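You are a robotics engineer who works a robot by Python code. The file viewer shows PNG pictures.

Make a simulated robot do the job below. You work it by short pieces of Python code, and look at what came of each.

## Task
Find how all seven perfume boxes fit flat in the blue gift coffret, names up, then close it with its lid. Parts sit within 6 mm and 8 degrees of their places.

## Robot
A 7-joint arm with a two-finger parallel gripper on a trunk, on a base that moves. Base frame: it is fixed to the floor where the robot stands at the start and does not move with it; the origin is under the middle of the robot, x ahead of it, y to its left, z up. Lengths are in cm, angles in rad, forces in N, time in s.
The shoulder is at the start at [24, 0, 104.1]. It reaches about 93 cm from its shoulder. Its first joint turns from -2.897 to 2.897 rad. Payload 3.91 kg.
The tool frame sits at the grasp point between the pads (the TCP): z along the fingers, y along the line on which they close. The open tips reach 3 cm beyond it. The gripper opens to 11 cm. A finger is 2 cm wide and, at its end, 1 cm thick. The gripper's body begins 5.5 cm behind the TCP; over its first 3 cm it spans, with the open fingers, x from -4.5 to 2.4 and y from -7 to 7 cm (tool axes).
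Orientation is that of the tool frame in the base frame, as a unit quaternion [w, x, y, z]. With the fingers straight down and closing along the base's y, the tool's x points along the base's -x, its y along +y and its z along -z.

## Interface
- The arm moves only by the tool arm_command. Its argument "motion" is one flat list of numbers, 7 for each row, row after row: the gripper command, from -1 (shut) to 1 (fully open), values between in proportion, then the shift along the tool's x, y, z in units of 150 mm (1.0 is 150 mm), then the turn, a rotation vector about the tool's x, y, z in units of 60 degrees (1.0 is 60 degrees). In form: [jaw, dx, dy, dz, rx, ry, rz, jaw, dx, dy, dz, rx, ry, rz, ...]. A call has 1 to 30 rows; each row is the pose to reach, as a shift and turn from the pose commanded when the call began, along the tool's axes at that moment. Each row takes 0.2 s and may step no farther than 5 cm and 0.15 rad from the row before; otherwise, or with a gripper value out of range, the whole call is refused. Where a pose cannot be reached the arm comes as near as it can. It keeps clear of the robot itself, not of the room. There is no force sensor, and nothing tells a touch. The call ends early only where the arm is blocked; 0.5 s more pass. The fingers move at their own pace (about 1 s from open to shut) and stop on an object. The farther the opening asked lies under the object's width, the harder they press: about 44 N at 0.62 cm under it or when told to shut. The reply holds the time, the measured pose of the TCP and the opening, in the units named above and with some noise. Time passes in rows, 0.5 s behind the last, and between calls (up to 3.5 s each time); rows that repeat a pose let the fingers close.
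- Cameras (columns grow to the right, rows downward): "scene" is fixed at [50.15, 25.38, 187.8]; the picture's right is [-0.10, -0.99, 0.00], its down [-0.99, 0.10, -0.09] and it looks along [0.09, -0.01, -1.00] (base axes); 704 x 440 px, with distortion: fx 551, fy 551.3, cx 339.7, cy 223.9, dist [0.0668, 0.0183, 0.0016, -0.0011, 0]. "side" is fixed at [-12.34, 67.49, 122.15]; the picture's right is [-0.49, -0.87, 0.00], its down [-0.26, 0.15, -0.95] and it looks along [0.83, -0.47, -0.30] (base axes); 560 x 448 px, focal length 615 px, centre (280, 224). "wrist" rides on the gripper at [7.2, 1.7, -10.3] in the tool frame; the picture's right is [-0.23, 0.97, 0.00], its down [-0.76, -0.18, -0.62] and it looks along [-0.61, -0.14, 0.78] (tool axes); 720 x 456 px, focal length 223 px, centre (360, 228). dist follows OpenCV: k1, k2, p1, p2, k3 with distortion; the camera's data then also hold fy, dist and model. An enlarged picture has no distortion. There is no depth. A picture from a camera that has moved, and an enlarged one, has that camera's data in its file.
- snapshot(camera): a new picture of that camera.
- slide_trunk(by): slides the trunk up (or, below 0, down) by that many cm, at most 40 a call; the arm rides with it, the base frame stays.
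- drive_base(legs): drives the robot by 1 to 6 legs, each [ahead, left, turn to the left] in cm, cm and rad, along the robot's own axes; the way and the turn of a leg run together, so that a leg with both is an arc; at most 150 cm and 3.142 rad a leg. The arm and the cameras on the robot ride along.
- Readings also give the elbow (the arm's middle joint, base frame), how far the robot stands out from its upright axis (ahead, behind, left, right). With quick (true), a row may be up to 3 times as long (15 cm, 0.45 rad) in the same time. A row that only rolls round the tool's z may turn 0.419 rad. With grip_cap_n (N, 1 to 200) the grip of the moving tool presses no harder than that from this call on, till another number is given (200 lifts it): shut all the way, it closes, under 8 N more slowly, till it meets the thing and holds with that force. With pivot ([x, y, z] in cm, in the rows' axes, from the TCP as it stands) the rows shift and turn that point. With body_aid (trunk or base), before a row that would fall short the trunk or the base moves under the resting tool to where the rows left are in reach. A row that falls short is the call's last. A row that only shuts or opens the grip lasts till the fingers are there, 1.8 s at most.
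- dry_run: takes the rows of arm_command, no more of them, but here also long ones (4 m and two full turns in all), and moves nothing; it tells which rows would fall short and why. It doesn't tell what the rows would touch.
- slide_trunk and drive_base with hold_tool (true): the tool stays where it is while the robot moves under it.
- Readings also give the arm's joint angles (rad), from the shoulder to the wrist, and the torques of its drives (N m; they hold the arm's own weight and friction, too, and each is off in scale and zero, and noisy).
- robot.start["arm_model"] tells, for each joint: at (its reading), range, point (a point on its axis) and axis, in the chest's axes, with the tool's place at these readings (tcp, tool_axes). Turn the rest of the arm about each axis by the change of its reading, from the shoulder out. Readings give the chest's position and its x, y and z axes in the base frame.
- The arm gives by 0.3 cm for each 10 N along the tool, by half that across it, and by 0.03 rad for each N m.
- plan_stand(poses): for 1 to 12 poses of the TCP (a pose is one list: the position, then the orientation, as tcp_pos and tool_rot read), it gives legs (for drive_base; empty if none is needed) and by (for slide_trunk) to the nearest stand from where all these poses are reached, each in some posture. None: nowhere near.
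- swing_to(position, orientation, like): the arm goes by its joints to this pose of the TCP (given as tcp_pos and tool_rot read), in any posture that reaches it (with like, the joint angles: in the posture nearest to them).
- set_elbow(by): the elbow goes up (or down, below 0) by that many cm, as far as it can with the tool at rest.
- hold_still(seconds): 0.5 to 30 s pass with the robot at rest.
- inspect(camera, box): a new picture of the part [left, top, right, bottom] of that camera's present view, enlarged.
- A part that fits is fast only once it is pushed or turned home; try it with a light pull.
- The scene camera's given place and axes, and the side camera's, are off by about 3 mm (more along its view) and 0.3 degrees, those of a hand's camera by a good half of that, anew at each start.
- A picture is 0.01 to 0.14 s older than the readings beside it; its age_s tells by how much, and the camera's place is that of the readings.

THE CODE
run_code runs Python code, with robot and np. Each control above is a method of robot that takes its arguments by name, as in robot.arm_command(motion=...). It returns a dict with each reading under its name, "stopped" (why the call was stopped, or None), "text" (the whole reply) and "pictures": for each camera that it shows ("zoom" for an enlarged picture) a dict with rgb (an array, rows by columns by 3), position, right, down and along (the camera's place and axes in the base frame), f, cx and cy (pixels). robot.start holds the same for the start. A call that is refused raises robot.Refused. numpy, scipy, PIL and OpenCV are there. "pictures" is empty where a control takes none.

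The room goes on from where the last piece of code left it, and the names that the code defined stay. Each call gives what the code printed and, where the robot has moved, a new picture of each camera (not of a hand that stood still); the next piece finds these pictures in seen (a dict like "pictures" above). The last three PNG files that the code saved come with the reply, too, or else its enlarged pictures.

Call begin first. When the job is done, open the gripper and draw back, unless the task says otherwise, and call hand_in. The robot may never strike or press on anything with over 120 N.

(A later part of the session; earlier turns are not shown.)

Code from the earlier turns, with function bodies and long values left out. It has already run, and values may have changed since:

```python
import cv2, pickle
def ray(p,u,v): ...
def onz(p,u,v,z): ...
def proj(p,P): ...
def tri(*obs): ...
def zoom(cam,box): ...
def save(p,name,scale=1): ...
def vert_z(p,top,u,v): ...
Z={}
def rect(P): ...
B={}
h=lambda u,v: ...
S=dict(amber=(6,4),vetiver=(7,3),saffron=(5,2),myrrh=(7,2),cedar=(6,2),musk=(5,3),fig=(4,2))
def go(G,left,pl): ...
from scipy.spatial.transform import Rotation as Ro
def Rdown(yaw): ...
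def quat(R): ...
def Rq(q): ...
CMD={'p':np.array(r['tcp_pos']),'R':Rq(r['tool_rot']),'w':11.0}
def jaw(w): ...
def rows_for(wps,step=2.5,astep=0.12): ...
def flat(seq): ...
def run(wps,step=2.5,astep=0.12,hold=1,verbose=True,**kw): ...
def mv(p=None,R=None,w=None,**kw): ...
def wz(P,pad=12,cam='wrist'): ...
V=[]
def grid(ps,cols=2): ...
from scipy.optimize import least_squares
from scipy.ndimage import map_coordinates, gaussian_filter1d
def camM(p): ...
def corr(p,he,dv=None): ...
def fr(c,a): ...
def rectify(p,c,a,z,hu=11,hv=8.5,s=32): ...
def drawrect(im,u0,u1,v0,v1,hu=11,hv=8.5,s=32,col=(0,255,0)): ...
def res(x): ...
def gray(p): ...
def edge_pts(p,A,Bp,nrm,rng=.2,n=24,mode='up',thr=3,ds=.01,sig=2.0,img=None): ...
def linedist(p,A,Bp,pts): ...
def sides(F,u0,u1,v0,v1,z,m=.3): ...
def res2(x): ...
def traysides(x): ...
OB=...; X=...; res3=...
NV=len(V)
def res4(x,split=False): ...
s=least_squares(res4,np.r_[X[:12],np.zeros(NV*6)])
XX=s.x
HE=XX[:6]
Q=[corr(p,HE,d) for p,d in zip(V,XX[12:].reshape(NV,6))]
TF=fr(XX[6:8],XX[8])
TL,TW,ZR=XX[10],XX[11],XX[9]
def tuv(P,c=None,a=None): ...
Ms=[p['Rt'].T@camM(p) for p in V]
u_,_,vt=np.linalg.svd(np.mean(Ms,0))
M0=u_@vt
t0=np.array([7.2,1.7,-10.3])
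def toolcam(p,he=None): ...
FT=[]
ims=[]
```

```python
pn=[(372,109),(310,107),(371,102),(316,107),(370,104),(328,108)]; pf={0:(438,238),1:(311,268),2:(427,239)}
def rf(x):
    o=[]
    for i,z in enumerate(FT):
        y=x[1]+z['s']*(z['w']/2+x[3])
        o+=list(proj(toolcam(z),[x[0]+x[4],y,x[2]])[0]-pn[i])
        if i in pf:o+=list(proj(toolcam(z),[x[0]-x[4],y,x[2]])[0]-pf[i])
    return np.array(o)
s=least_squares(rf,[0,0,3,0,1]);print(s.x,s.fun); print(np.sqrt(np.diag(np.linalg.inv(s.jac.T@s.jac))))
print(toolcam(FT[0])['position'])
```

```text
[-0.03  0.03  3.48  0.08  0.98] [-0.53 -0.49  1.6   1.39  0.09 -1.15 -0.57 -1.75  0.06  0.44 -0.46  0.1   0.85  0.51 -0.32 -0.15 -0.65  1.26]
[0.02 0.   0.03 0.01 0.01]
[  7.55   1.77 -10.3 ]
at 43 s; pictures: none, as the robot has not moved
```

```python
TIP=3.48
MODE=dict(amber='dark',vetiver='bright',saffron='dark',myrrh='bright',cedar='bright',musk='dark',fig='bright')
SZ={n:(S[n][0]*1.5-.1,S[n][1]*1.5-.1) for n in S}
def rsides(x,L,W,m=.25):
    # x: cx,cy,yaw,z,(tilt about long, tilt about short, deg)
    R=Ro.from_euler('z',x[2],degrees=True).as_matrix()@Ro.from_rotvec(np.radians([x[4],x[5],0])).as_matrix()
    F=lambda u,v,z: np.array([x[0],x[1],x[3]])+R@[u,v,z]
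    return sides(F,-L/2,L/2,-W/2,W/2,0,m)
def rob(o,s=.5): return np.sign(o)*np.sqrt(2*(np.sqrt(1+(o/s)**2)-1))*s
def fitrect(ps,x0,L,W,mode,prior,rngs=(.2,.1),thr=6,sig=3,n=12,show=False):
    """params cx,cy,yaw,z,t1,t2,L,W ; prior = sigmas"""
    x00=np.r_[x0,L,W].astype(float);x=x00.copy();prior=np.array(prior,float)
    for rng in rngs:
        ob=[]
        for p in ps:
            for k,(A,Bp,nr) in enumerate(rsides(x,x[6],x[7])):
                pts=edge_pts(p,A,Bp,nr,rng=rng,mode=mode,thr=thr,sig=sig,n=n)
                if len(pts)>=3: ob.append((p,k,pts))
        def f(x,split=False):
            sd_=rsides(x,x[6],x[7]); o=[linedist(p,*sd_[k][:2],pts) for p,k,pts in ob]
            return o if split else np.r_[rob(np.concatenate(o)/.5),(x-x00)/prior]
        x=least_squares(f,x,x_scale=np.minimum(prior,1)).x
    info=[(k,int((abs(o)<1).sum()),len(o)) for (p,k,pts),o in zip(ob,f(x,True))]
    return x,info,ob
RD={}
for n in S:
    c,L,W,a=B[n]
    x,info,_=fitrect([Z[n]],[*c,a,82.05,0,0],L-.5,W-.5,MODE[n],[1,1,5,1e-3,1e-3,1e-3,1,1],rngs=(.12,.08))
    RD[n]=x[6:8];print(n,x,np.array(SZ[n])-x[6:8],info)
def s2w(c,a):
    d=np.array(c)-[77.06,5.23];t=np.radians(.28);return np.array([76.03,5.54])+np.array([[np.cos(t),-np.sin(t)],[np.sin(t),np.cos(t)]])@d,a+.28
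BW={n:s2w(B[n][0],B[n][3]) for n in B};print(BW)
def boxpts(c,a,L,W,z0,z1):
    F=fr(c,a);return np.array([F(i*L/2,j*W/2,z) for z in(z0,z1) for i,j in((-1,-1),(1,-1),(1,1),(-1,1))])
def look(P,pad=10): return corr(wz(P,pad),HE)
n='myrrh';c,a=BW[n];MV=[]
for p,y in [([c[0]+4,c[1],90],0),([c[0],c[1]-2,90],a)]:
    r=mv(p=np.array(p),R=Rdown(y),w=5,hold=3);MV.append(look(boxpts(c,a,*SZ[n],79.3,82.1),14))
save(grid(MV),'a.png')
```

```text
amber [56.13 45.92 86.69 82.05 -0.   -0.    8.3   5.3 ] [0.6 0.6] [(0, 12, 12), (1, 12, 12), (2, 12, 12), (3, 12, 12)]
vetiver [68.23 52.07  6.2  82.05  0.   -0.    9.84  3.79] [0.56 0.61] [(0, 12, 12), (1, 12, 12), (2, 12, 12), (3, 12, 12)]
saffron [ 79.5   50.83 -89.88  82.05   0.     0.     6.8    2.28] [0.6  0.62] [(0, 12, 12), (1, 12, 12), (2, 12, 12), (3, 12, 12)]
myrrh [ 56.25  28.16 -89.18  82.05   0.     0.     9.81   2.28] [0.59 0.62] [(0, 12, 12), (1, 12, 12), (2, 12, 12), (3, 12, 12)]
cedar [76.33 23.17 -3.94 82.05  0.   -0.    8.33  2.28] [0.57 0.62] [(0, 12, 12), (1, 12, 12), (2, 12, 12), (3, 12, 12)]
musk [59.96 13.61 87.36 82.05 -0.    0.    6.79  3.79] [0.61 0.61] [(0, 12, 12), (1, 12, 12), (2, 12, 12), (3, 12, 12)]
fig [ 60.17  -4.27 -52.53  82.05   0.     0.     5.29   2.28] [0.61 0.62] [(0, 12, 12), (1, 12, 12), (2, 12, 12), (3, 12, 12)]
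{'amber': (array([54.87, 46.09]), np.float64(87.0716594043586)), 'vetiver': (array([66.96, 52.32]), np.float64(6.313303480576706)), 'saffron': (array([78.19, 51.1 ]), np.float64(-89.40985117558263)), 'myrrh': (array([55.1 , 28.34]), np.float64(-89.04860455173554)), 'cedar': (array([75.18, 23.48]), np.float64(-3.594944604159225)), 'musk': (array([58.87, 13.84]), np.float64(87.44911021662952)), 'fig': (array([59.17, -4.06]), np.float64(-52.4833771539829))}
tcp [59.37, 28.22, 89.8] err [ 0.27 -0.12 -0.2 ] rot err [ 0.23 -0.11 -0.34] w 5.01 q [ 0.98  1.81 -1.45  2.42 -1.32  1.47 -1.7 ] elb [50.82, -6.95, 113.1]
tcp [55.26, 26.21, 90.03] err [ 0.16 -0.13  0.03] rot err [-0.    0.   -0.14] w 5.01 q [ 1.1   1.88 -1.41  2.55 -1.26  1.4  -0.14] elb [47.11, -8.94, 115.46]
at 48 s; pictures: scene, wrist, side, a.png
```

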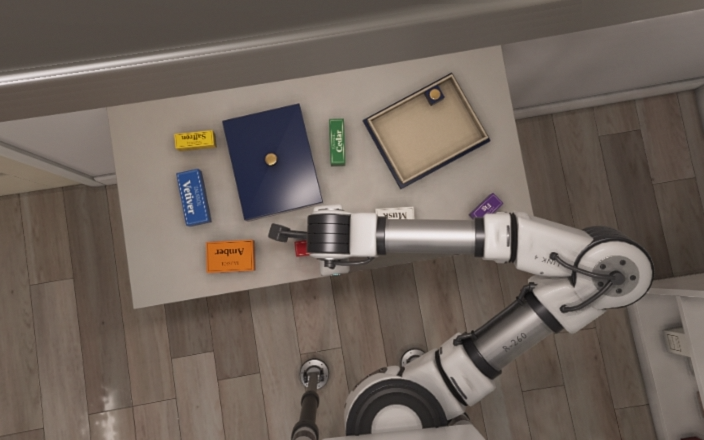

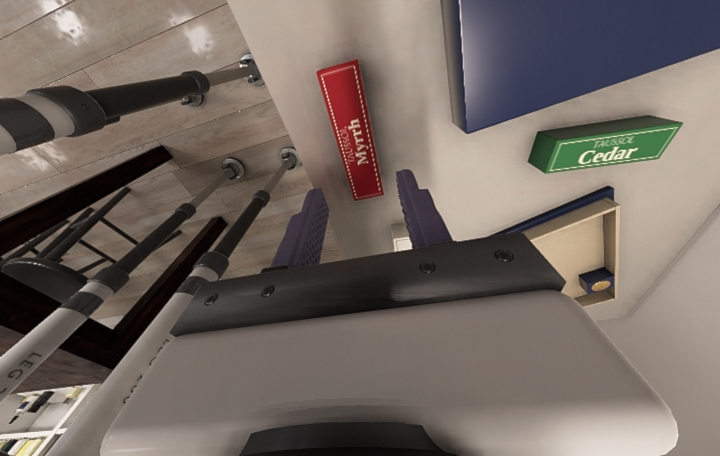

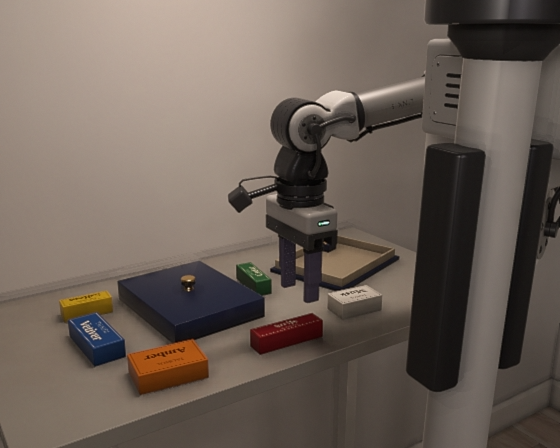

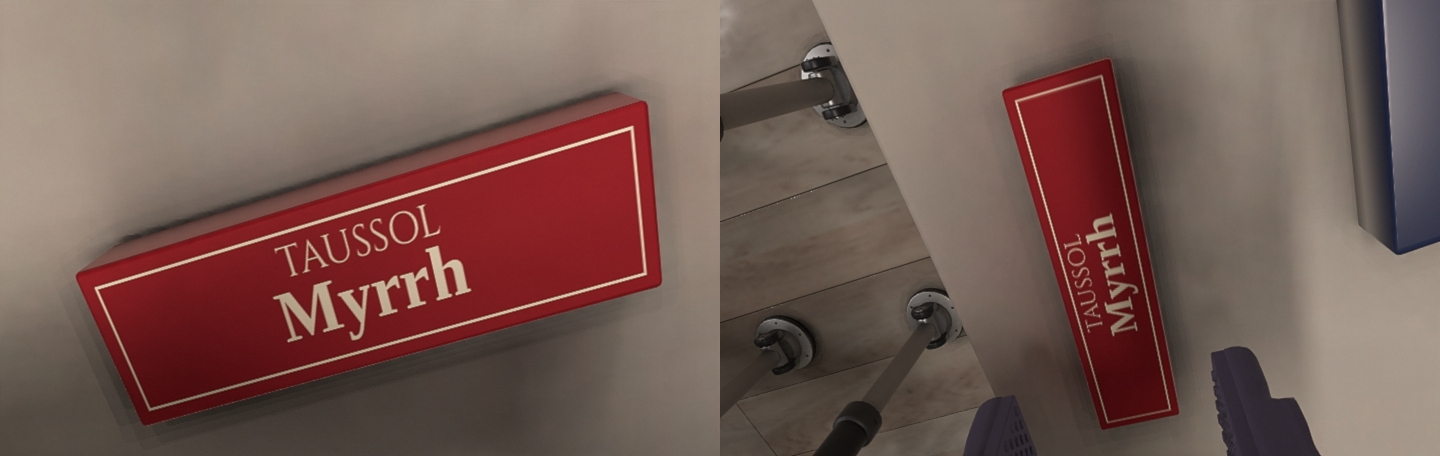

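```python
RD={n:(SZ[n][0]-.595,SZ[n][1]-.61) for n in S}
for p in MV:
    x,info,_=fitrect([p],[*c,a,82.1,0,0],*RD[n],MODE[n],[1,1,5,1,.2,.2,1e-3,1e-3],rngs=(.35,.15,.08));print(x,info)
    save(rectify(p,x[:2],x[2],x[3],hu=7,hv=3,s=60),'a.png' if p is MV[0] else 'b.png')
r=robot.drive_base(legs=[[-4,0,0]]);print(r['text'])
def toolpose(p):
    R=camM(p)@camM(toolcam(p)).T; return p['position']-R@toolcam(p)['position'],R
pw=corr(robot.snapshot(camera='wrist')['pictures']['wrist'],HE);print(toolpose(pw),CMD)
```

```text
[ 55.24  28.35 -88.94  82.11  -0.16  -0.1    9.81   2.29] [(0, 12, 12), (1, 12, 12), (2, 12, 12), (3, 12, 12)]
[ 55.24  28.27 -88.94  82.17   0.03  -0.12   9.81   2.29] [(0, 12, 12), (1, 12, 12), (2, 12, 12), (3, 12, 12)]
time_s: 48.7
tcp_pos: [51.07, 26.28, 89.96]
tool_rot: [0.0, 0.701, 0.713, 0.001]
width: 5.01
joint angles: [1.101, 1.883, -1.412, 2.548, -1.264, 1.396, -0.141]
joint torques: [0.42, 11.57, 3.94, -0.94, 0.08, -0.08, 0.19]
elbow: [43.04, -8.45, 115.69]
trunk travel left (down, up): [-55.5, 12.7]
robot x, y, heading: [0.9, 19.82, -0.005]
stands out: [55.9, 34.0, 34.0, 35.8]
chest position: [14.75, 20.06, 104.03]
chest axes: [[1.0, -0.0016, 0.0005], [0.0016, 1.0, 0.0], [-0.0005, 0.0, 1.0]]
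(array([51.2 , 26.3 , 90.07]), array([[-0.02,  1.  , -0.  ],
       [ 1.  ,  0.02,  0.  ],
       [ 0.  , -0.  , -1.  ]])) {'p': array([55.1 , 26.34, 90.  ]), 'R': array([[-0.02,  1.  ,  0.  ],
       [ 1.  ,  0.02,  0.  ],
       [-0.  ,  0.  , -1.  ]]), 'w': 5}
at 49 s; pictures: scene, wrist, side, a.png, b.png
```

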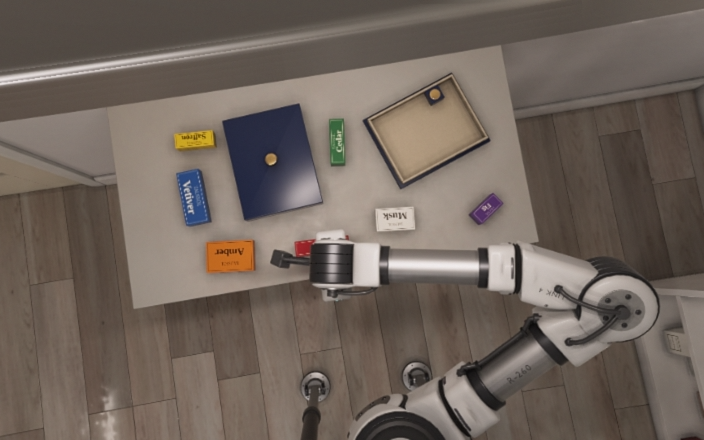

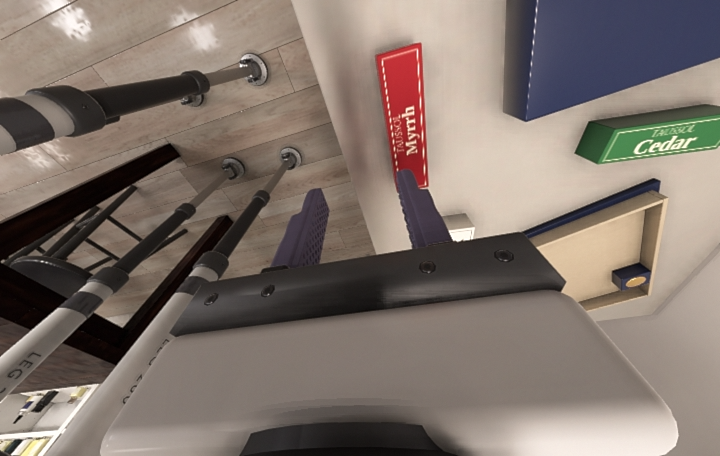

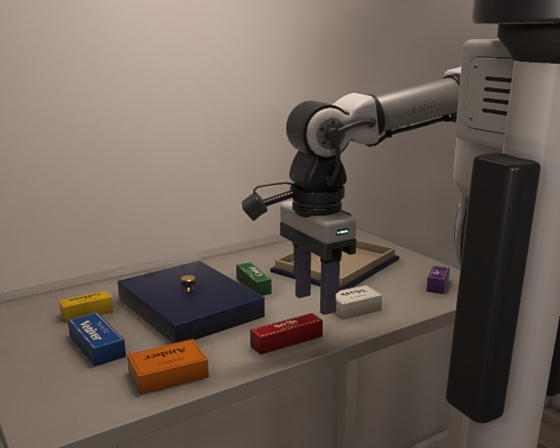

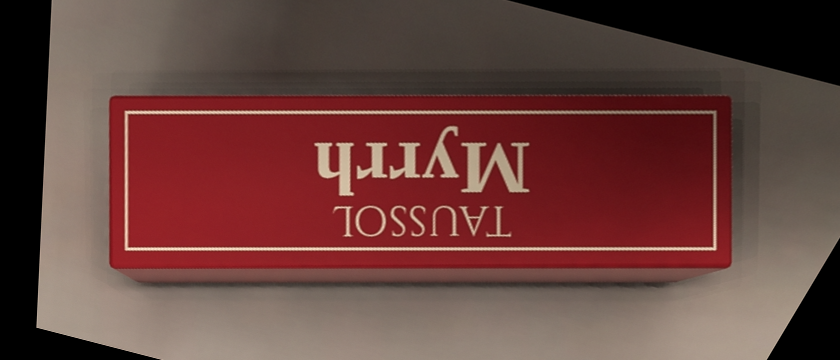

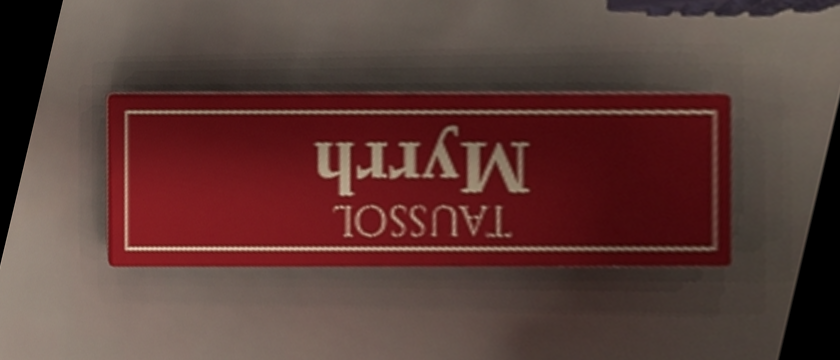

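```python
CMD['p']=np.array([51.22,26.28,90.0])
c,a=BW['cedar'];p=look(boxpts(c,a,*SZ['cedar'],79.3,82.1),6)
x,info,_=fitrect([p],[*c,a,82.14,0,0],*RD['cedar'],'bright',[1,1,5,.1,.2,.2,1e-3,1e-3],rngs=(.3,.15,.08));print(x,info)
im=p['rgb'].copy()
for zb,col in [(x[3],(255,255,0)),(x[3]-2.8,(255,0,0))]:
    uv=proj(p,boxpts(x[:2],x[2],8.87,2.87,zb,zb)[:4]);cv2.polylines(im,[np.round(uv*16).astype(np.int32)],True,col,1,cv2.LINE_AA,4)
save(im,'a.png',2)
def boxlook(n,x0,prior=[1,1,5,1,.3,.3,1e-3,1e-3],rngs=(.25,.12,.08),pad=12):
    p=look(boxpts(x0[:2],x0[2],*SZ[n],x0[3],x0[3]),pad)
    x,info,ob=fitrect([p],x0[:6],*RD[n],MODE[n],prior,rngs=rngs)
    return x,info,p
def intool(x,p):
    tp,tR=toolpose(p); R=Ro.from_euler('z',x[2],degrees=True).as_matrix()@Ro.from_rotvec(np.radians([x[4],x[5],0])).as_matrix()
    return tR.T@(np.array([x[0],x[1],x[3]])-tp),tR.T@R
def yawof(R): return np.degrees(np.arctan2(-R[1,0],-R[0,0]))
r=mv(p=np.array([55.24,28.31,87]),R=Rdown(-88.94),w=4.5,hold=3)
x,info,p=boxlook('myrrh',np.array([55.24,28.31,-88.94,82.14,0,0]));print(x,info,intool(x,p),toolpose(p)[0],yawof(toolpose(p)[1]))
save(p,'b.png')
```

```text
[75.51 23.32 -3.59 82.06  0.02 -0.01  8.3   2.29] [(0, 10, 10), (2, 12, 12), (3, 12, 12)]
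tcp [55.21, 28.21, 87.12] err [-0.03 -0.1   0.12] rot err [ 0.08  0.08 -0.09] w 4.5 q [ 0.97  1.86 -1.56  2.43 -1.37  1.36 -0.14] elb [47.17, -6.57, 114.35]
[ 55.21  28.24 -88.95  82.13   0.08  -0.34   9.81   2.29] [(0, 12, 12), (1, 12, 12), (2, 12, 12), (3, 12, 12)] (array([-0.11,  0.05,  4.91]), array([[-1.  ,  0.  ,  0.01],
       [ 0.  ,  1.  , -0.  ],
       [-0.01, -0.  , -1.  ]])) [55.16 28.34 87.04] -89.143103842351
at 51 s; pictures: scene, wrist, side, a.png, b.png
```

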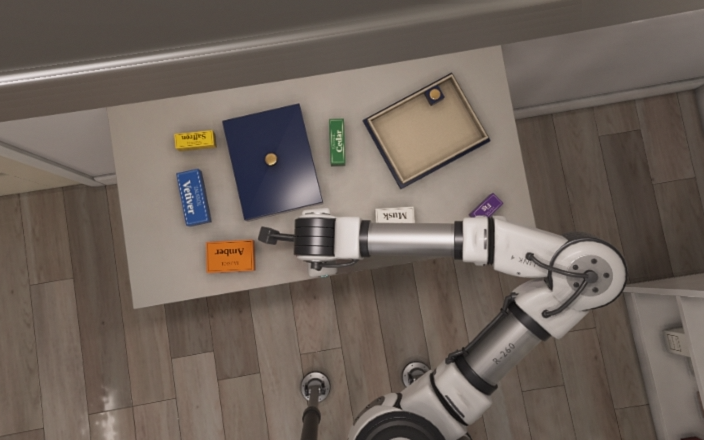

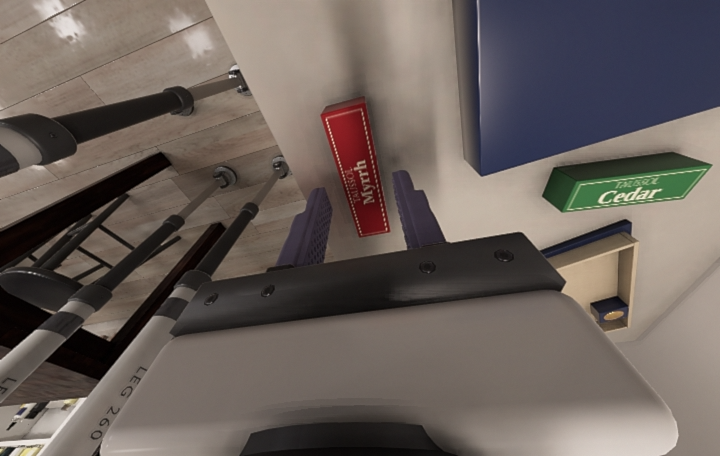

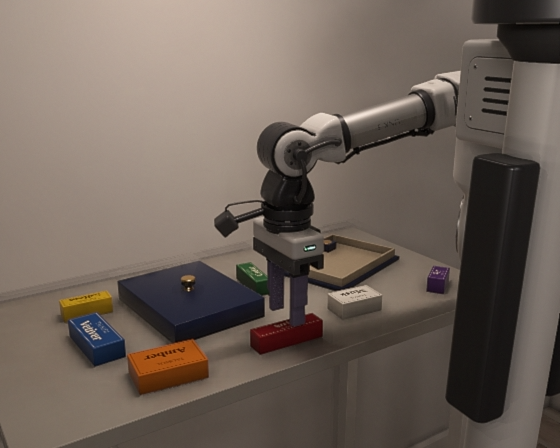

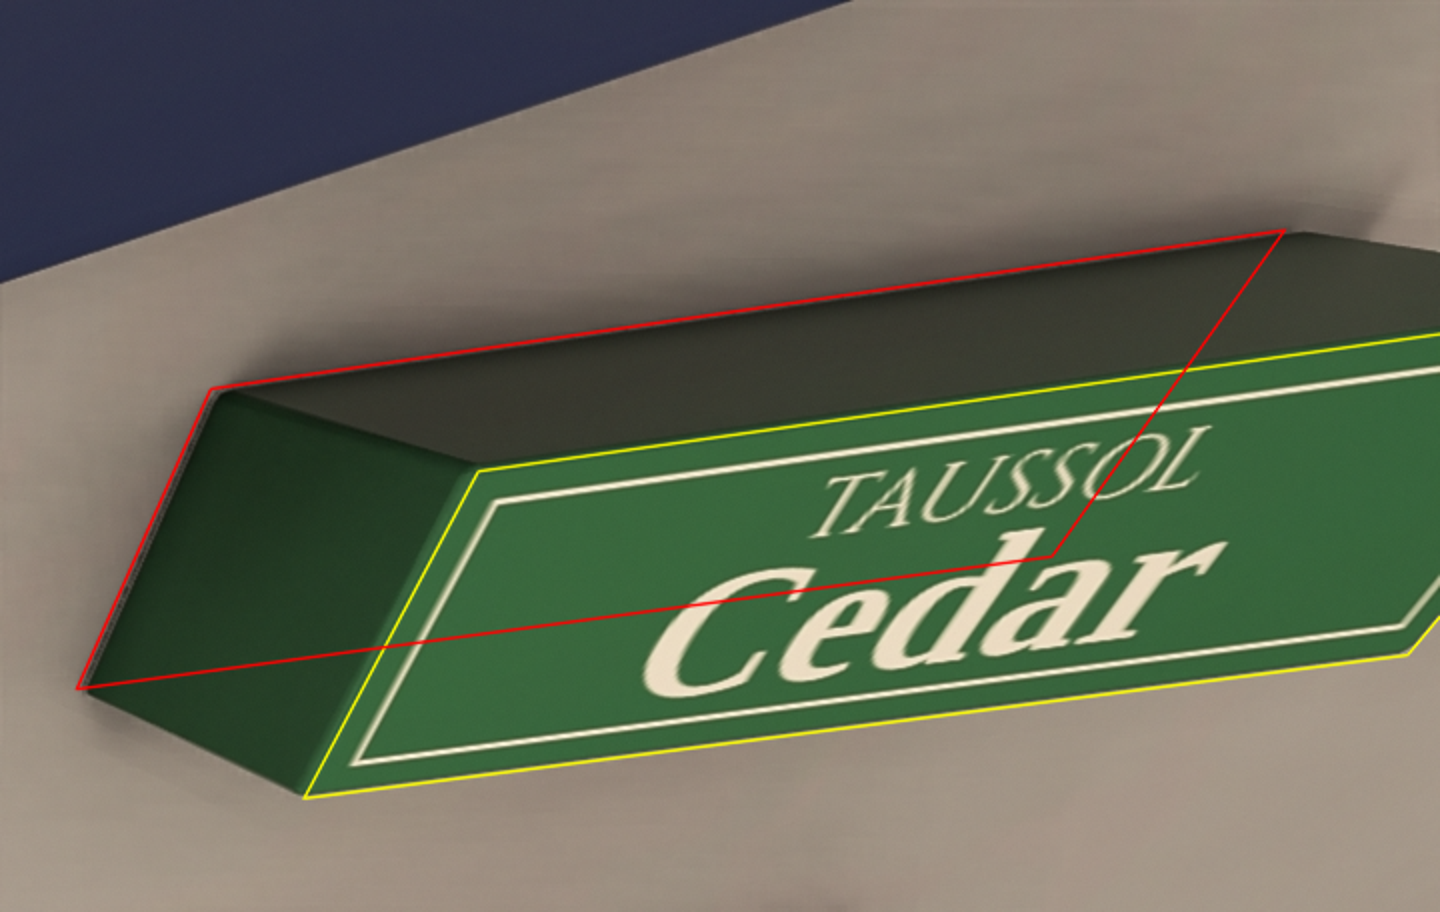

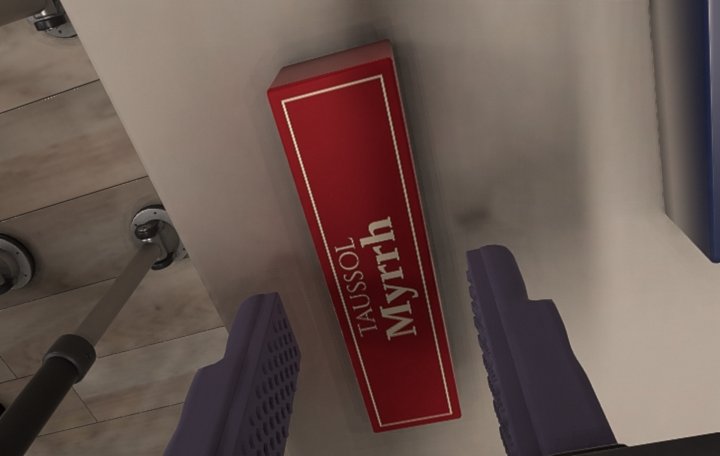

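```python
H=2.8;DEP=.95
t,Rb=intool(x,p)
r=mv(p=CMD['p']+CMD['R']@[t[0],t[1],t[2]-(TIP-DEP)],step=.8,hold=2)
x,info,p=boxlook('myrrh',x);print(x,info,intool(x,p)[0])
r=mv(w=0,hold=3,grip_cap_n=22)
x,info,p=boxlook('myrrh',x);print(x,info,intool(x,p)[0])
r=mv(p=CMD['p']+[0,0,3.5],step=.8,hold=2)
x[3]+=3.5
x,info,p=boxlook('myrrh',x,prior=[1,1,5,1,3,3,1e-3,1e-3]);print(x,info,*intool(x,p));save(p,'a.png')
```

```text
tcp [55.12, 28.16, 84.7] err [-0.17 -0.04  0.08] rot err [ 0.08  0.08 -0.09] w 4.5 q [ 0.95  1.83 -1.63  2.44 -1.44  1.33 -0.13] elb [47.78, -6.15, 113.24]
[ 55.17  28.38 -88.83  82.13   0.1   -0.44   9.81   2.29] [(0, 12, 12), (1, 12, 12), (2, 12, 12), (3, 12, 12)] [-0.02  0.04  2.57]
tcp [55.11, 28.16, 84.69] err [-0.18 -0.04  0.07] rot err [ 0.08  0.08 -0.09] w 2.81 q [ 0.95  1.83 -1.63  2.44 -1.44  1.33 -0.13] elb [47.78, -6.15, 113.24]
[ 55.14  28.38 -89.02  82.14   0.12  -0.46   9.81   2.29] [(0, 12, 12), (1, 12, 12), (2, 12, 12), (3, 12, 12)] [-0.    0.01  2.56]
tcp [55.34, 28.13, 88.2] err [ 0.05 -0.07  0.08] rot err [ 0.08  0.08 -0.09] w 2.81 q [ 0.98  1.87 -1.52  2.42 -1.33  1.38 -0.16] elb [46.56, -6.12, 114.85]
[ 55.22  28.33 -89.14  85.61   0.37  -0.5    9.81   2.29] [(0, 12, 12), (1, 12, 12), (2, 12, 12), (3, 12, 12)] [-0.    0.01  2.55] [[-1.    0.    0.01]
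 [ 0.    1.   -0.01]
 [-0.01 -0.01 -1.  ]]
at 55 s; pictures: scene, wrist, side, a.png
```

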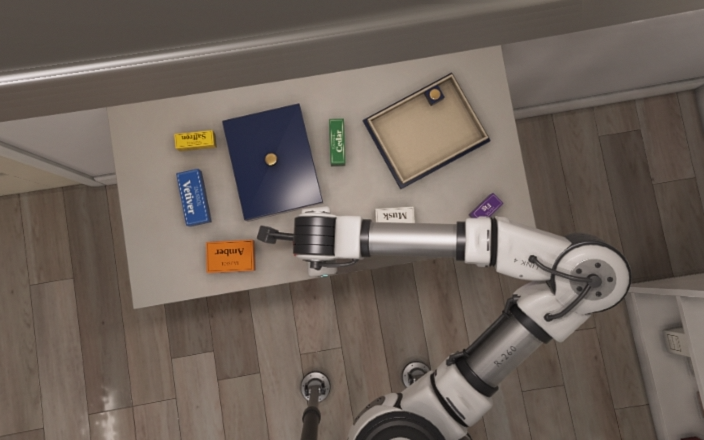

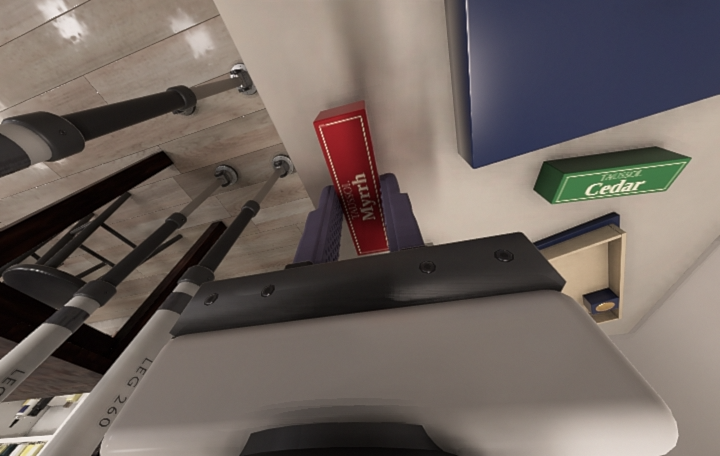

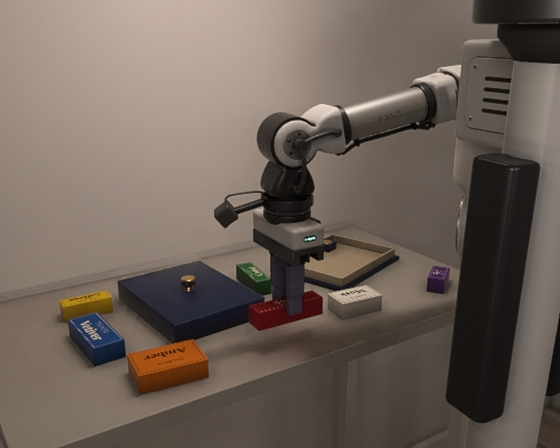

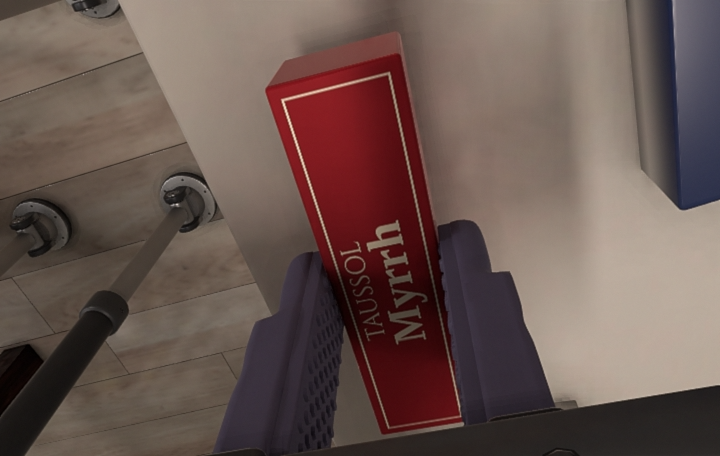

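```python
def mosaic():
    can=np.zeros((912,2160,3),np.uint8);base_=None
    for j in range(2):
        for i in range(3):
            z=zoom('wrist',[240*i,152*j,240*i+240,152*j+152])
            if base_ is None: base_=dict(z)
            k=base_['f']/z['f']; A=np.array([[k,0,base_['cx']-k*z['cx']],[0,k,base_['cy']-k*z['cy']]])
            w=cv2.warpAffine(z['rgb'],A,(2160,912),flags=cv2.INTER_CUBIC,borderMode=cv2.BORDER_REPLICATE)
            can[456*j:456*j+456,720*i:720*i+720]=w[456*j:456*j+456,720*i:720*i+720]
    base_['rgb']=can;return corr(base_,HE)
def hidden(P,Cc,obbs):
    for c,R,hs in obbs:
        a=R.T@(P-c);d=R.T@(Cc-P);d=np.where(abs(d)<1e-9,1e-9,d)
        t1=(-hs-a)/d;t2=(hs-a)/d;lo=np.minimum(t1,t2).max();hi=np.maximum(t1,t2).min()
        if lo<hi and hi>0 and lo<1: return True
    return False
def gripobb(p,w):
    tp,tR=toolpose(p);o=[(tp+tR@[-1,0,-7],tR,np.array([3.75,7.3,2.0]))]
    for s_ in(-1,1):
        o.append((tp+tR@[0,s_*(w/2+.55),2.4],tR,np.array([1.15,.7,1.2])));o.append((tp+tR@[0,s_*(w/2+.9),-2],tR,np.array([1.15,1.05,3.9])))
    return o
def Rx(x): return Ro.from_euler('z',x[2],degrees=True).as_matrix()@Ro.from_rotvec(np.radians([x[4],x[5],0])).as_matrix()
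def px(x): return np.array([x[0],x[1],x[3]])
def boxobb(n,x,inf=.1): return (px(x)-Rx(x)@[0,0,H/2],Rx(x),np.array([SZ[n][0]/2+inf,SZ[n][1]/2+inf,H/2+inf]))
def find(p,A,Bp,nr,occ,mode,rng,thr=6,seg=.6):
    n=max(2,int(np.linalg.norm(Bp-A)/seg));out=[]
    for k in range(n):
        a=A+(Bp-A)*k/n;b=A+(Bp-A)*(k+1)/n
        if any(hidden(q,p['position'],occ) for q in(a,b,(a+b)/2+.12*nr,(a+b)/2-.12*nr)): continue
        if ((a-p['position'])@p['along'])<3: continue
        out+=list(edge_pts(p,a,b,nr,rng=rng,n=1,mode=mode,thr=thr,sig=3))
    return np.array(out).reshape(-1,2)
def fitmodel(p,x0,prior,segs,occf,rngs):
    """segs: list of (A,B,n,mode,occ-exclude) in model frame; x: cx,cy,yaw,z,t1,t2"""
    x=np.array(x0[:6],float);x00=x.copy();prior=np.array(prior,float)
    for rng in rngs:
        R,o=Rx(x),px(x);ob=[]
        for k,(A,Bp,nr,mode,tag) in enumerate(segs):
            pts=find(p,o+R@A,o+R@Bp,R@nr,occf(x,tag),mode,rng)
            if len(pts)>=2: ob.append((k,pts))
        def f(x,split=False):
            R,o=Rx(x),px(x);r_=[linedist(p,o+R@segs[k][0],o+R@segs[k][1],pts) for k,pts in ob]
            return r_ if split else np.r_[rob(np.concatenate(r_)/.8),(x-x00)/prior]
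        s=least_squares(f,x,x_scale=np.minimum(prior,1));x=s.x
    sg=np.sqrt(np.diag(np.linalg.inv(s.jac.T@s.jac)))
    return x,[(segs[k][4],int((abs(o)<1.5).sum()),len(o)) for (k,pts),o in zip(ob,f(x,True))],sg,ob
I0=fr((0,0),0)
def boxsegs(n,c=(0,0),a=0,z=0): return [(A,Bp,nr,MODE[n],n[:2]+str(k)) for k,(A,Bp,nr) in enumerate(sides(fr(c,a),-RD[n][0]/2,RD[n][0]/2,-RD[n][1]/2,RD[n][1]/2,z,.25))]
PL={}  # placed boxes: u,v,yaw in tray frame
ZT=H-1.59
def tray2w(T,u,v,a,z): P=px(T)+Rx(T)@[u,v,z];return np.array([P[0],P[1],T[2]+a,P[2],0,0])
def w2tray(T,x): d=Rx(T).T@(px(x)-px(T));return np.array([d[0],d[1],(x[2]-T[2]+45)%180-45,d[2]])
TR=np.array([XX[6],XX[7],XX[8],ZR,0,0])
def fittray(p,occ0,T0=None,useboxes=True,rngs=(.3,.15,.08)):
    segs=[(A,Bp,nr,'up','T%d'%k) for k,(A,Bp,nr) in enumerate(sides(I0,-TL/2,TL/2,-TW/2,TW/2,0,.3))]
    if useboxes:
        for n,(u,v,a) in PL.items(): segs+=boxsegs(n,(u,v),a,ZT)
    def occf(T,tag):
        return occ0+([boxobb(n,tray2w(T,*PL[n],ZT),.03) for n in PL] if tag[0]=='T' else [])
    return fitmodel(p,TR if T0 is None else T0,[.3,.3,.5,.15,.15,.15],segs,occf,rngs)
def held(n,p,w):
    tp,tR=toolpose(p);P=tp+tR@HELD['t'];R=tR@HELD['R']
    yaw=np.degrees(np.arctan2(R[1,0],R[0,0]));rv=np.degrees(Ro.from_matrix(Ro.from_euler('z',-yaw,degrees=True).as_matrix()@R).as_rotvec())
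    return fitmodel(p,[P[0],P[1],yaw,P[2],rv[0],rv[1]],[.3,.3,2,.3,1,1],boxsegs(n),lambda x,t:gripobb(p,w),(.15,.08))
def measure(n,w,pic=True,**kw):
    p=mosaic();x,ib,sb,ob1=held(n,p,w)
    T,it,st,ob2=fittray(p,gripobb(p,w)+[boxobb(n,x)],**kw)
    rel=w2tray(T,x);print('box in tray u,v,yaw',rel[:3].round(3),'bottom over floor %.2f'%(rel[3]-ZT),'tilt',x[4:6],'intool',intool(x,p)[0],'| tray',T,'sig',st[:4])
    if pic:
        print(ib,it);im=p['rgb'].copy()
        for k,pts in ob1+ob2:
            for u,v in pts: cv2.circle(im,(int(round(u)),int(round(v))),2,(0,255,0),-1)
        save(im[:,360:1800],'m.png')
    return rel,x,T,p
HELD=dict(zip('tR',intool(x,p)))
NOM=dict(amber=(-4.5,-3.75,0),musk=(-6.75,3,90),vetiver=(.75,1.5,0),saffron=(-.75,5.25,0),cedar=(4.5,-5.25,0),fig=(3,-2.25,0),myrrh=(7.5,1.5,90))
g=tray2w(TR,7.52,1.45,90,0)
r=run([(np.r_[CMD['p'][:2],91],CMD['R'],0),(np.array([g[0],g[1],91]),Rdown(-157.34),0)],step=2,astep=.1)
r=mv(p=np.array([g[0],g[1],87.8]),step=1,hold=2)
rel,x,T,p=measure('myrrh',r['width'])
```

```text
tcp [80.33, -0.96, 90.96] err [ 0.06 -0.12 -0.04] rot err [-0.09 -0.13 -0.06] w 2.81 q [ 1.06  1.83 -1.69  1.4  -1.29  1.5  -0.09] elb [44.79, -8.47, 112.87]
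tcp [80.22, -0.83, 87.74] err [-0.05  0.01 -0.06] rot err [-0.09 -0.13 -0.06] w 2.81 q [ 1.06  1.79 -1.72  1.41 -1.33  1.46 -0.07] elb [45.07, -8.94, 111.53]
box in tray u,v,yaw [ 7.6   1.58 90.11] bottom over floor 2.45 tilt [ 0.52 -0.48] intool [-0.    0.01  2.55] | tray [ 75.88   5.67 -67.33  81.82   0.04   0.  ] sig [0.07 0.13 0.05 0.13]
[('my0', 6, 6), ('my2', 14, 14), ('my3', 2, 2)] [('T0', 24, 24), ('T3', 19, 19)]
at 62 s; pictures: scene, wrist, side, m.png
```

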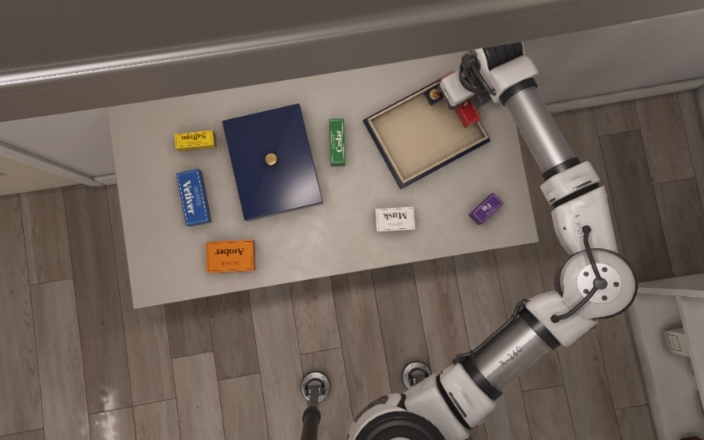

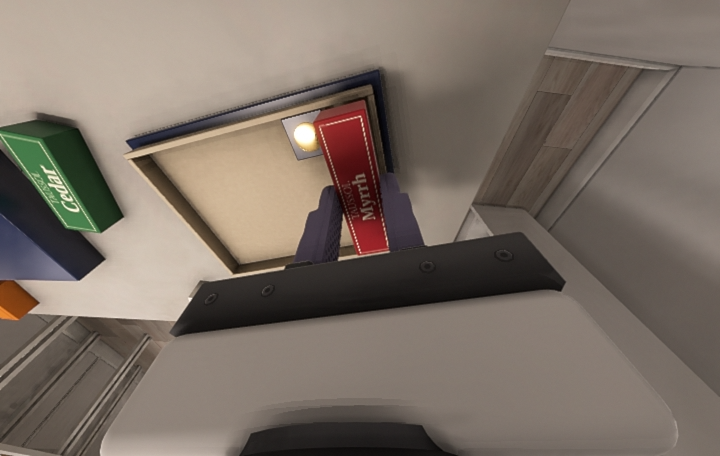

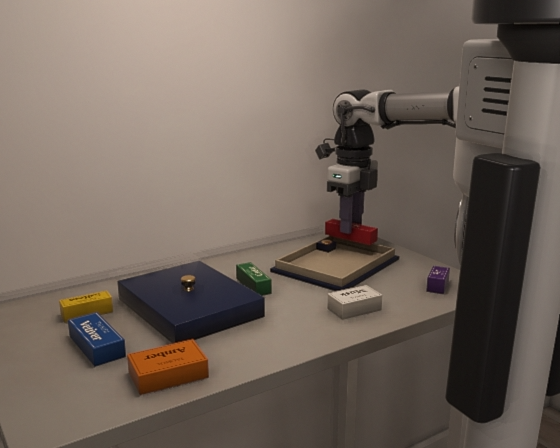

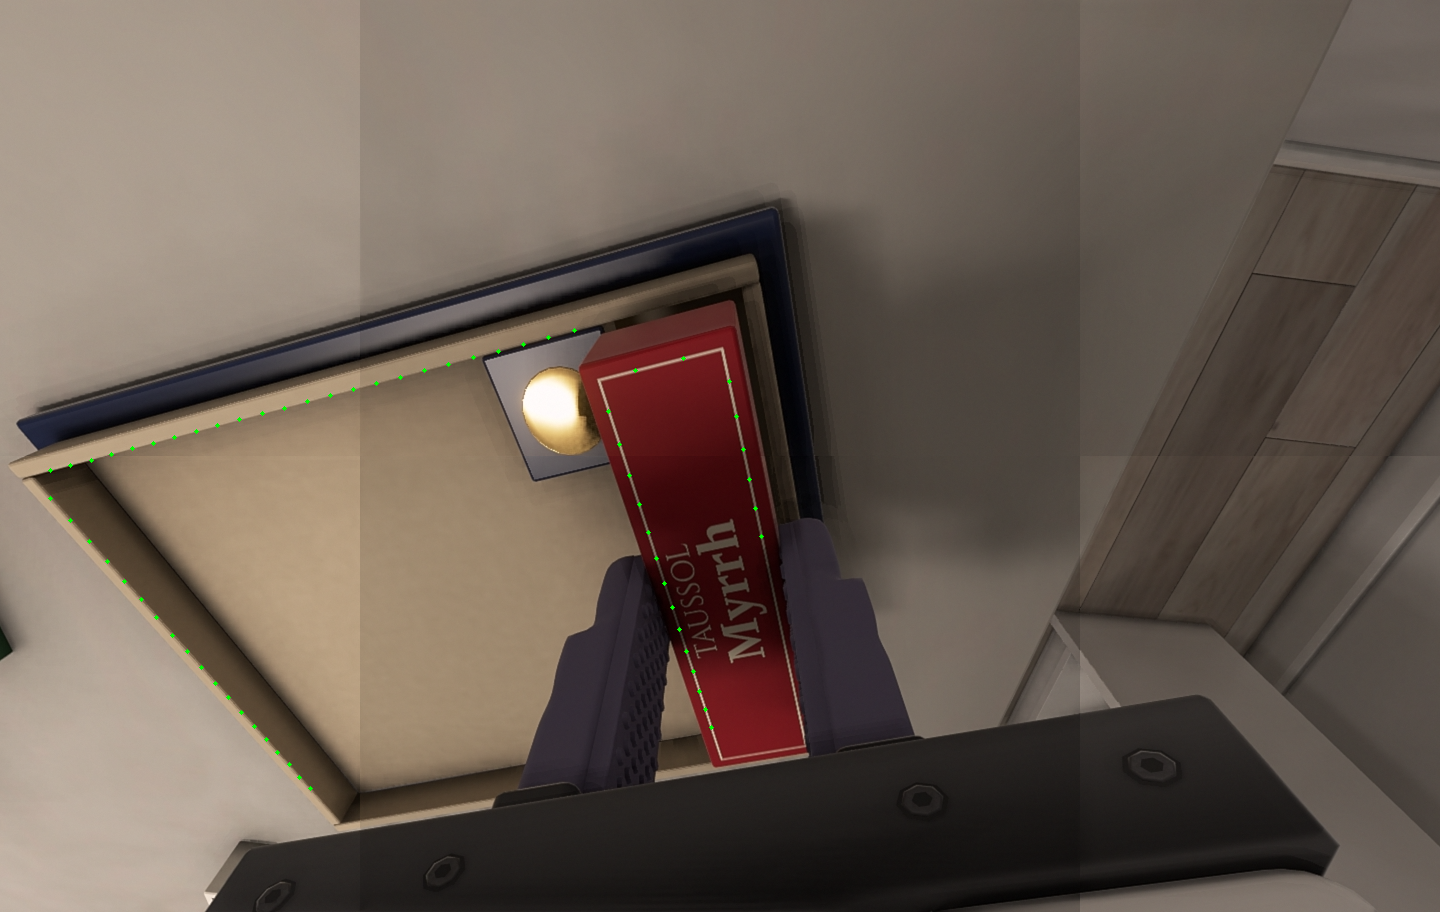

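```python
T0=np.array([XX[6],XX[7],XX[8],ZR,0,0])
def offs(segs,rng=.2):
    for A,Bp,nr,mode,tag in segs:
        o=[]
        for q in Q:
            R,c_=Rx(T0),px(T0)
            pts=find(q,c_+R@A,c_+R@Bp,R@nr,gripobb(q,11),mode,rng)
            if len(pts)<3: o.append(np.nan);continue
            d=[(R.T@(onz(q,u,v,ZR+A[2])-c_)-A)@nr for u,v in pts]
            cs=(R.T@(q['position']-c_)-A)@nr
            o.append('%s%.2f'%('*' if cs>0 else ' ',np.median(d)))
        print(tag,mode,o)
offs([(A,Bp,nr,'down','O%d'%k) for k,(A,Bp,nr) in enumerate(sides(I0,-TL/2-.4,TL/2+.4,-TW/2-.4,TW/2+.4,0,.5))])
offs([(A,Bp,nr,'up','B%d'%k) for k,(A,Bp,nr) in enumerate(sides(I0,3.05,5.95,3.85,6.75,0,.2))][1:])
offs([(A,Bp,nr,'up','P%d'%k) for k,(A,Bp,nr) in enumerate(sides(I0,-10.15,10.15,-7.88,7.88,-1.6,.5))],rng=.25)
```

```text
O0 down [' -0.05', ' -0.01', '*0.02', '*-0.01', ' -0.02', ' -0.01', '*-0.03', ' 0.00', ' -0.00', ' -0.04', ' -0.05']
O1 down [' -0.02', ' -0.03', ' -0.03', ' 0.00', ' 0.01', ' 0.02', ' -0.01', ' -0.03', nan, nan, ' -0.02']
O2 down ['*-0.02', ' -0.03', ' -0.03', ' -0.04', ' -0.02', ' -0.05', ' -0.03', ' -0.03', ' -0.04', '*-0.00', ' -0.03']
O3 down [' -0.01', ' -0.02', ' -0.01', ' -0.04', ' -0.04', ' -0.03', ' -0.04', ' -0.02', '*-0.02', ' -0.03', ' -0.02']
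B1 up [' -0.01', ' -0.05', ' -0.01', ' 0.12', '*0.04', '*0.03', nan, ' -0.01', nan, nan, nan]
B2 up [nan, '*0.01', ' -0.01', ' -0.02', '*0.04', ' 0.03', ' -0.00', ' 0.01', nan, nan, nan]
B3 up [nan, nan, '*-0.16', '*-0.03', ' -0.06', ' -0.03', '*-0.04', '*-0.16', nan, nan, '*-0.02']
P0 up [' 0.01', ' 0.01', ' 0.04', '*0.03', ' -0.00', ' 0.03', '*0.19', ' 0.04', ' 0.01', nan, ' -0.24']
P1 up [' -0.05', nan, ' -0.13', ' -0.01', ' -0.00', ' 0.01', nan, ' -0.15', nan, nan, nan]
P2 up [' 0.02', nan, ' 0.03', ' 0.09', ' 0.01', ' 0.04', nan, nan, ' 0.06', ' 0.02', ' 0.02']
P3 up [' -0.01', ' 0.02', ' -0.01', ' -0.16', nan, ' -0.11', ' 0.01', ' 0.02', '*0.02', ' -0.02', ' -0.00']
at 62 s; pictures: none, as the robot has not moved
```

```python
def gripobb(p,w):
    tp,tR=toolpose(p);o=[(tp+tR@[-1,0,-7],tR,np.array([3.5,7.2,1.95]))]
    for s_ in(-1,1):
        o.append((tp+tR@[0,s_*(w/2+.55),2.4],tR,np.array([1.05,.6,1.15])));o.append((tp+tR@[0,s_*(w/2+.9),-2],tR,np.array([1.08,.95,3.8])))
    return o
def find(p,A,Bp,nr,occ,mode,rng,thr=5,seg=.5):
    n=max(2,int(np.linalg.norm(Bp-A)/seg));out=[]
    for k in range(n):
        a=A+(Bp-A)*k/n;b=A+(Bp-A)*(k+1)/n
        if any(hidden(q,p['position'],occ) for q in(a,b,(a+b)/2+.07*nr,(a+b)/2-.07*nr)): continue
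        if ((a-p['position'])@p['along'])<3: continue
        out+=list(edge_pts(p,a,b,nr,rng=rng,n=1,mode=mode,thr=thr,sig=3))
    return np.array(out).reshape(-1,2)
def trayobb(T):
    R,c=Rx(T),px(T);o=[]
    for s_ in(-1,1):
        o.append((c+R@[s_*(TL/2+.2),0,-.8],R,np.array([.2,TW/2+.4,.8])));o.append((c+R@[0,s_*(TW/2+.2),-.8],R,np.array([TL/2+.4,.2,.8])))
    o.append((c+R@[4.5,5.3,-.8],R,np.array([1.5,1.5,.85])));return o
def fittray(p,occ0,T0=None,useboxes=True,rngs=(.22,.12,.08)):
    T0=TR if T0 is None else T0
    cam=Rx(T0).T@(p['position']-px(T0))
    segs=[(A,Bp,nr,'up','T%d'%k) for k,(A,Bp,nr) in enumerate(sides(I0,-TL/2,TL/2,-TW/2,TW/2,0,.3))]
    segs+=[(A,Bp,nr,'down','O%d'%k) for k,(A,Bp,nr) in enumerate(sides(I0,-TL/2-.375,TL/2+.375,-TW/2-.375,TW/2+.375,0,.5))]
    segs+=[(A,Bp,nr,'abs','B%d'%k) for k,(A,Bp,nr) in enumerate(sides(I0,3.08,5.94,3.86,6.75,0,.2)) if k>0 and (cam-A)@nr<0]
    segs+=[(A,Bp,nr,'up','P%d'%k) for k,(A,Bp,nr) in enumerate(sides(I0,-10.16,10.16,-7.9,7.9,-1.6,.5)) if (cam-A)@nr<-1]
    if useboxes:
        for n,(u,v,a) in PL.items(): segs+=boxsegs(n,(u,v),a,ZT)
    def occf(T,tag):
        return occ0+([boxobb(n,tray2w(T,*PL[n],ZT),.02) for n in PL] if tag[0] in 'TOBP' else [])+(trayobb(T) if tag[0]=='P' else [])
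    return fitmodel(p,T0,[.3,.3,.5,.1,.12,.12],segs,occf,rngs)
_bo=boxobb
def boxobb(n,x,inf=.03): return _bo(n,x,inf)
TR[:2]=[75.95,5.6]
rel,x,T,p=measure('myrrh',r['width'])
```

```text
box in tray u,v,yaw [ 7.42  1.56 90.06] bottom over floor 2.30 tilt [ 0.52 -0.33] intool [-0.    0.01  2.56] | tray [ 75.96   5.51 -67.33  81.96  -0.03   0.04] sig [0.   0.01 0.03 0.02]
[('my0', 11, 11), ('my2', 18, 18), ('my3', 3, 3)] [('T0', 34, 35), ('T1', 9, 10), ('T3', 26, 26), ('O0', 35, 35), ('O1', 10, 10), ('O3', 16, 16), ('B2', 2, 2), ('B3', 1, 4)]
at 62 s; pictures: m.png
```

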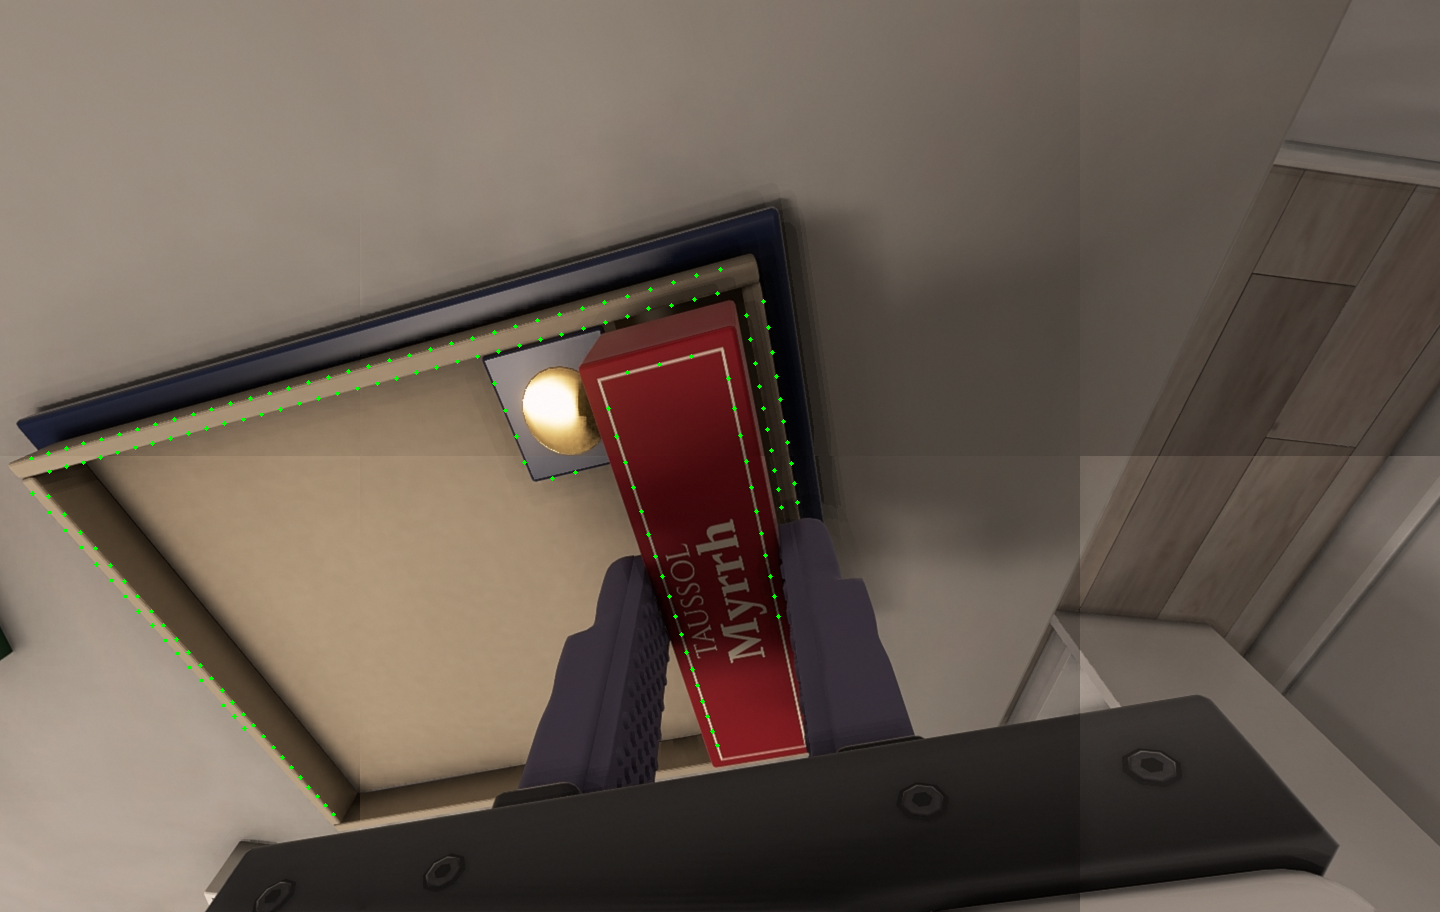

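```python
def goto(rel,T,u,v,a,h,step=.5,hold=2):
    d=Rx(T)@[u-rel[0],v-rel[1],0]; d[2]=h-(rel[3]-ZT)
    da=(a-rel[2]+90)%180-90
    assert np.linalg.norm(d[:2])<1.5 and abs(da)<5 and abs(d[2])<3.5,(d,da)
    return mv(p=CMD['p']+d,R=Ro.from_euler('z',da,degrees=True).as_matrix()@CMD['R'],step=step,hold=hold,verbose=False)
r=goto(rel,T,7.53,1.35,90,1.9);rel,x,T,p=measure('myrrh',r['width'],T0=T)
```

```text
box in tray u,v,yaw [ 7.52  1.29 90.04] bottom over floor 1.93 tilt [ 0.51 -0.35] intool [-0.    0.01  2.56] | tray [ 75.99   5.65 -67.26  81.77  -0.1    0.17] sig [0.   0.   0.02 0.01]
[('my0', 11, 11), ('my2', 18, 18), ('my3', 3, 3)] [('T0', 35, 35), ('T1', 7, 7), ('T3', 25, 25), ('O0', 35, 35), ('O1', 6, 10), ('O3', 16, 16), ('B2', 2, 3), ('B3', 1, 4), ('P1', 13, 13)]
at 62 s; pictures: scene, wrist, side, m.png
```

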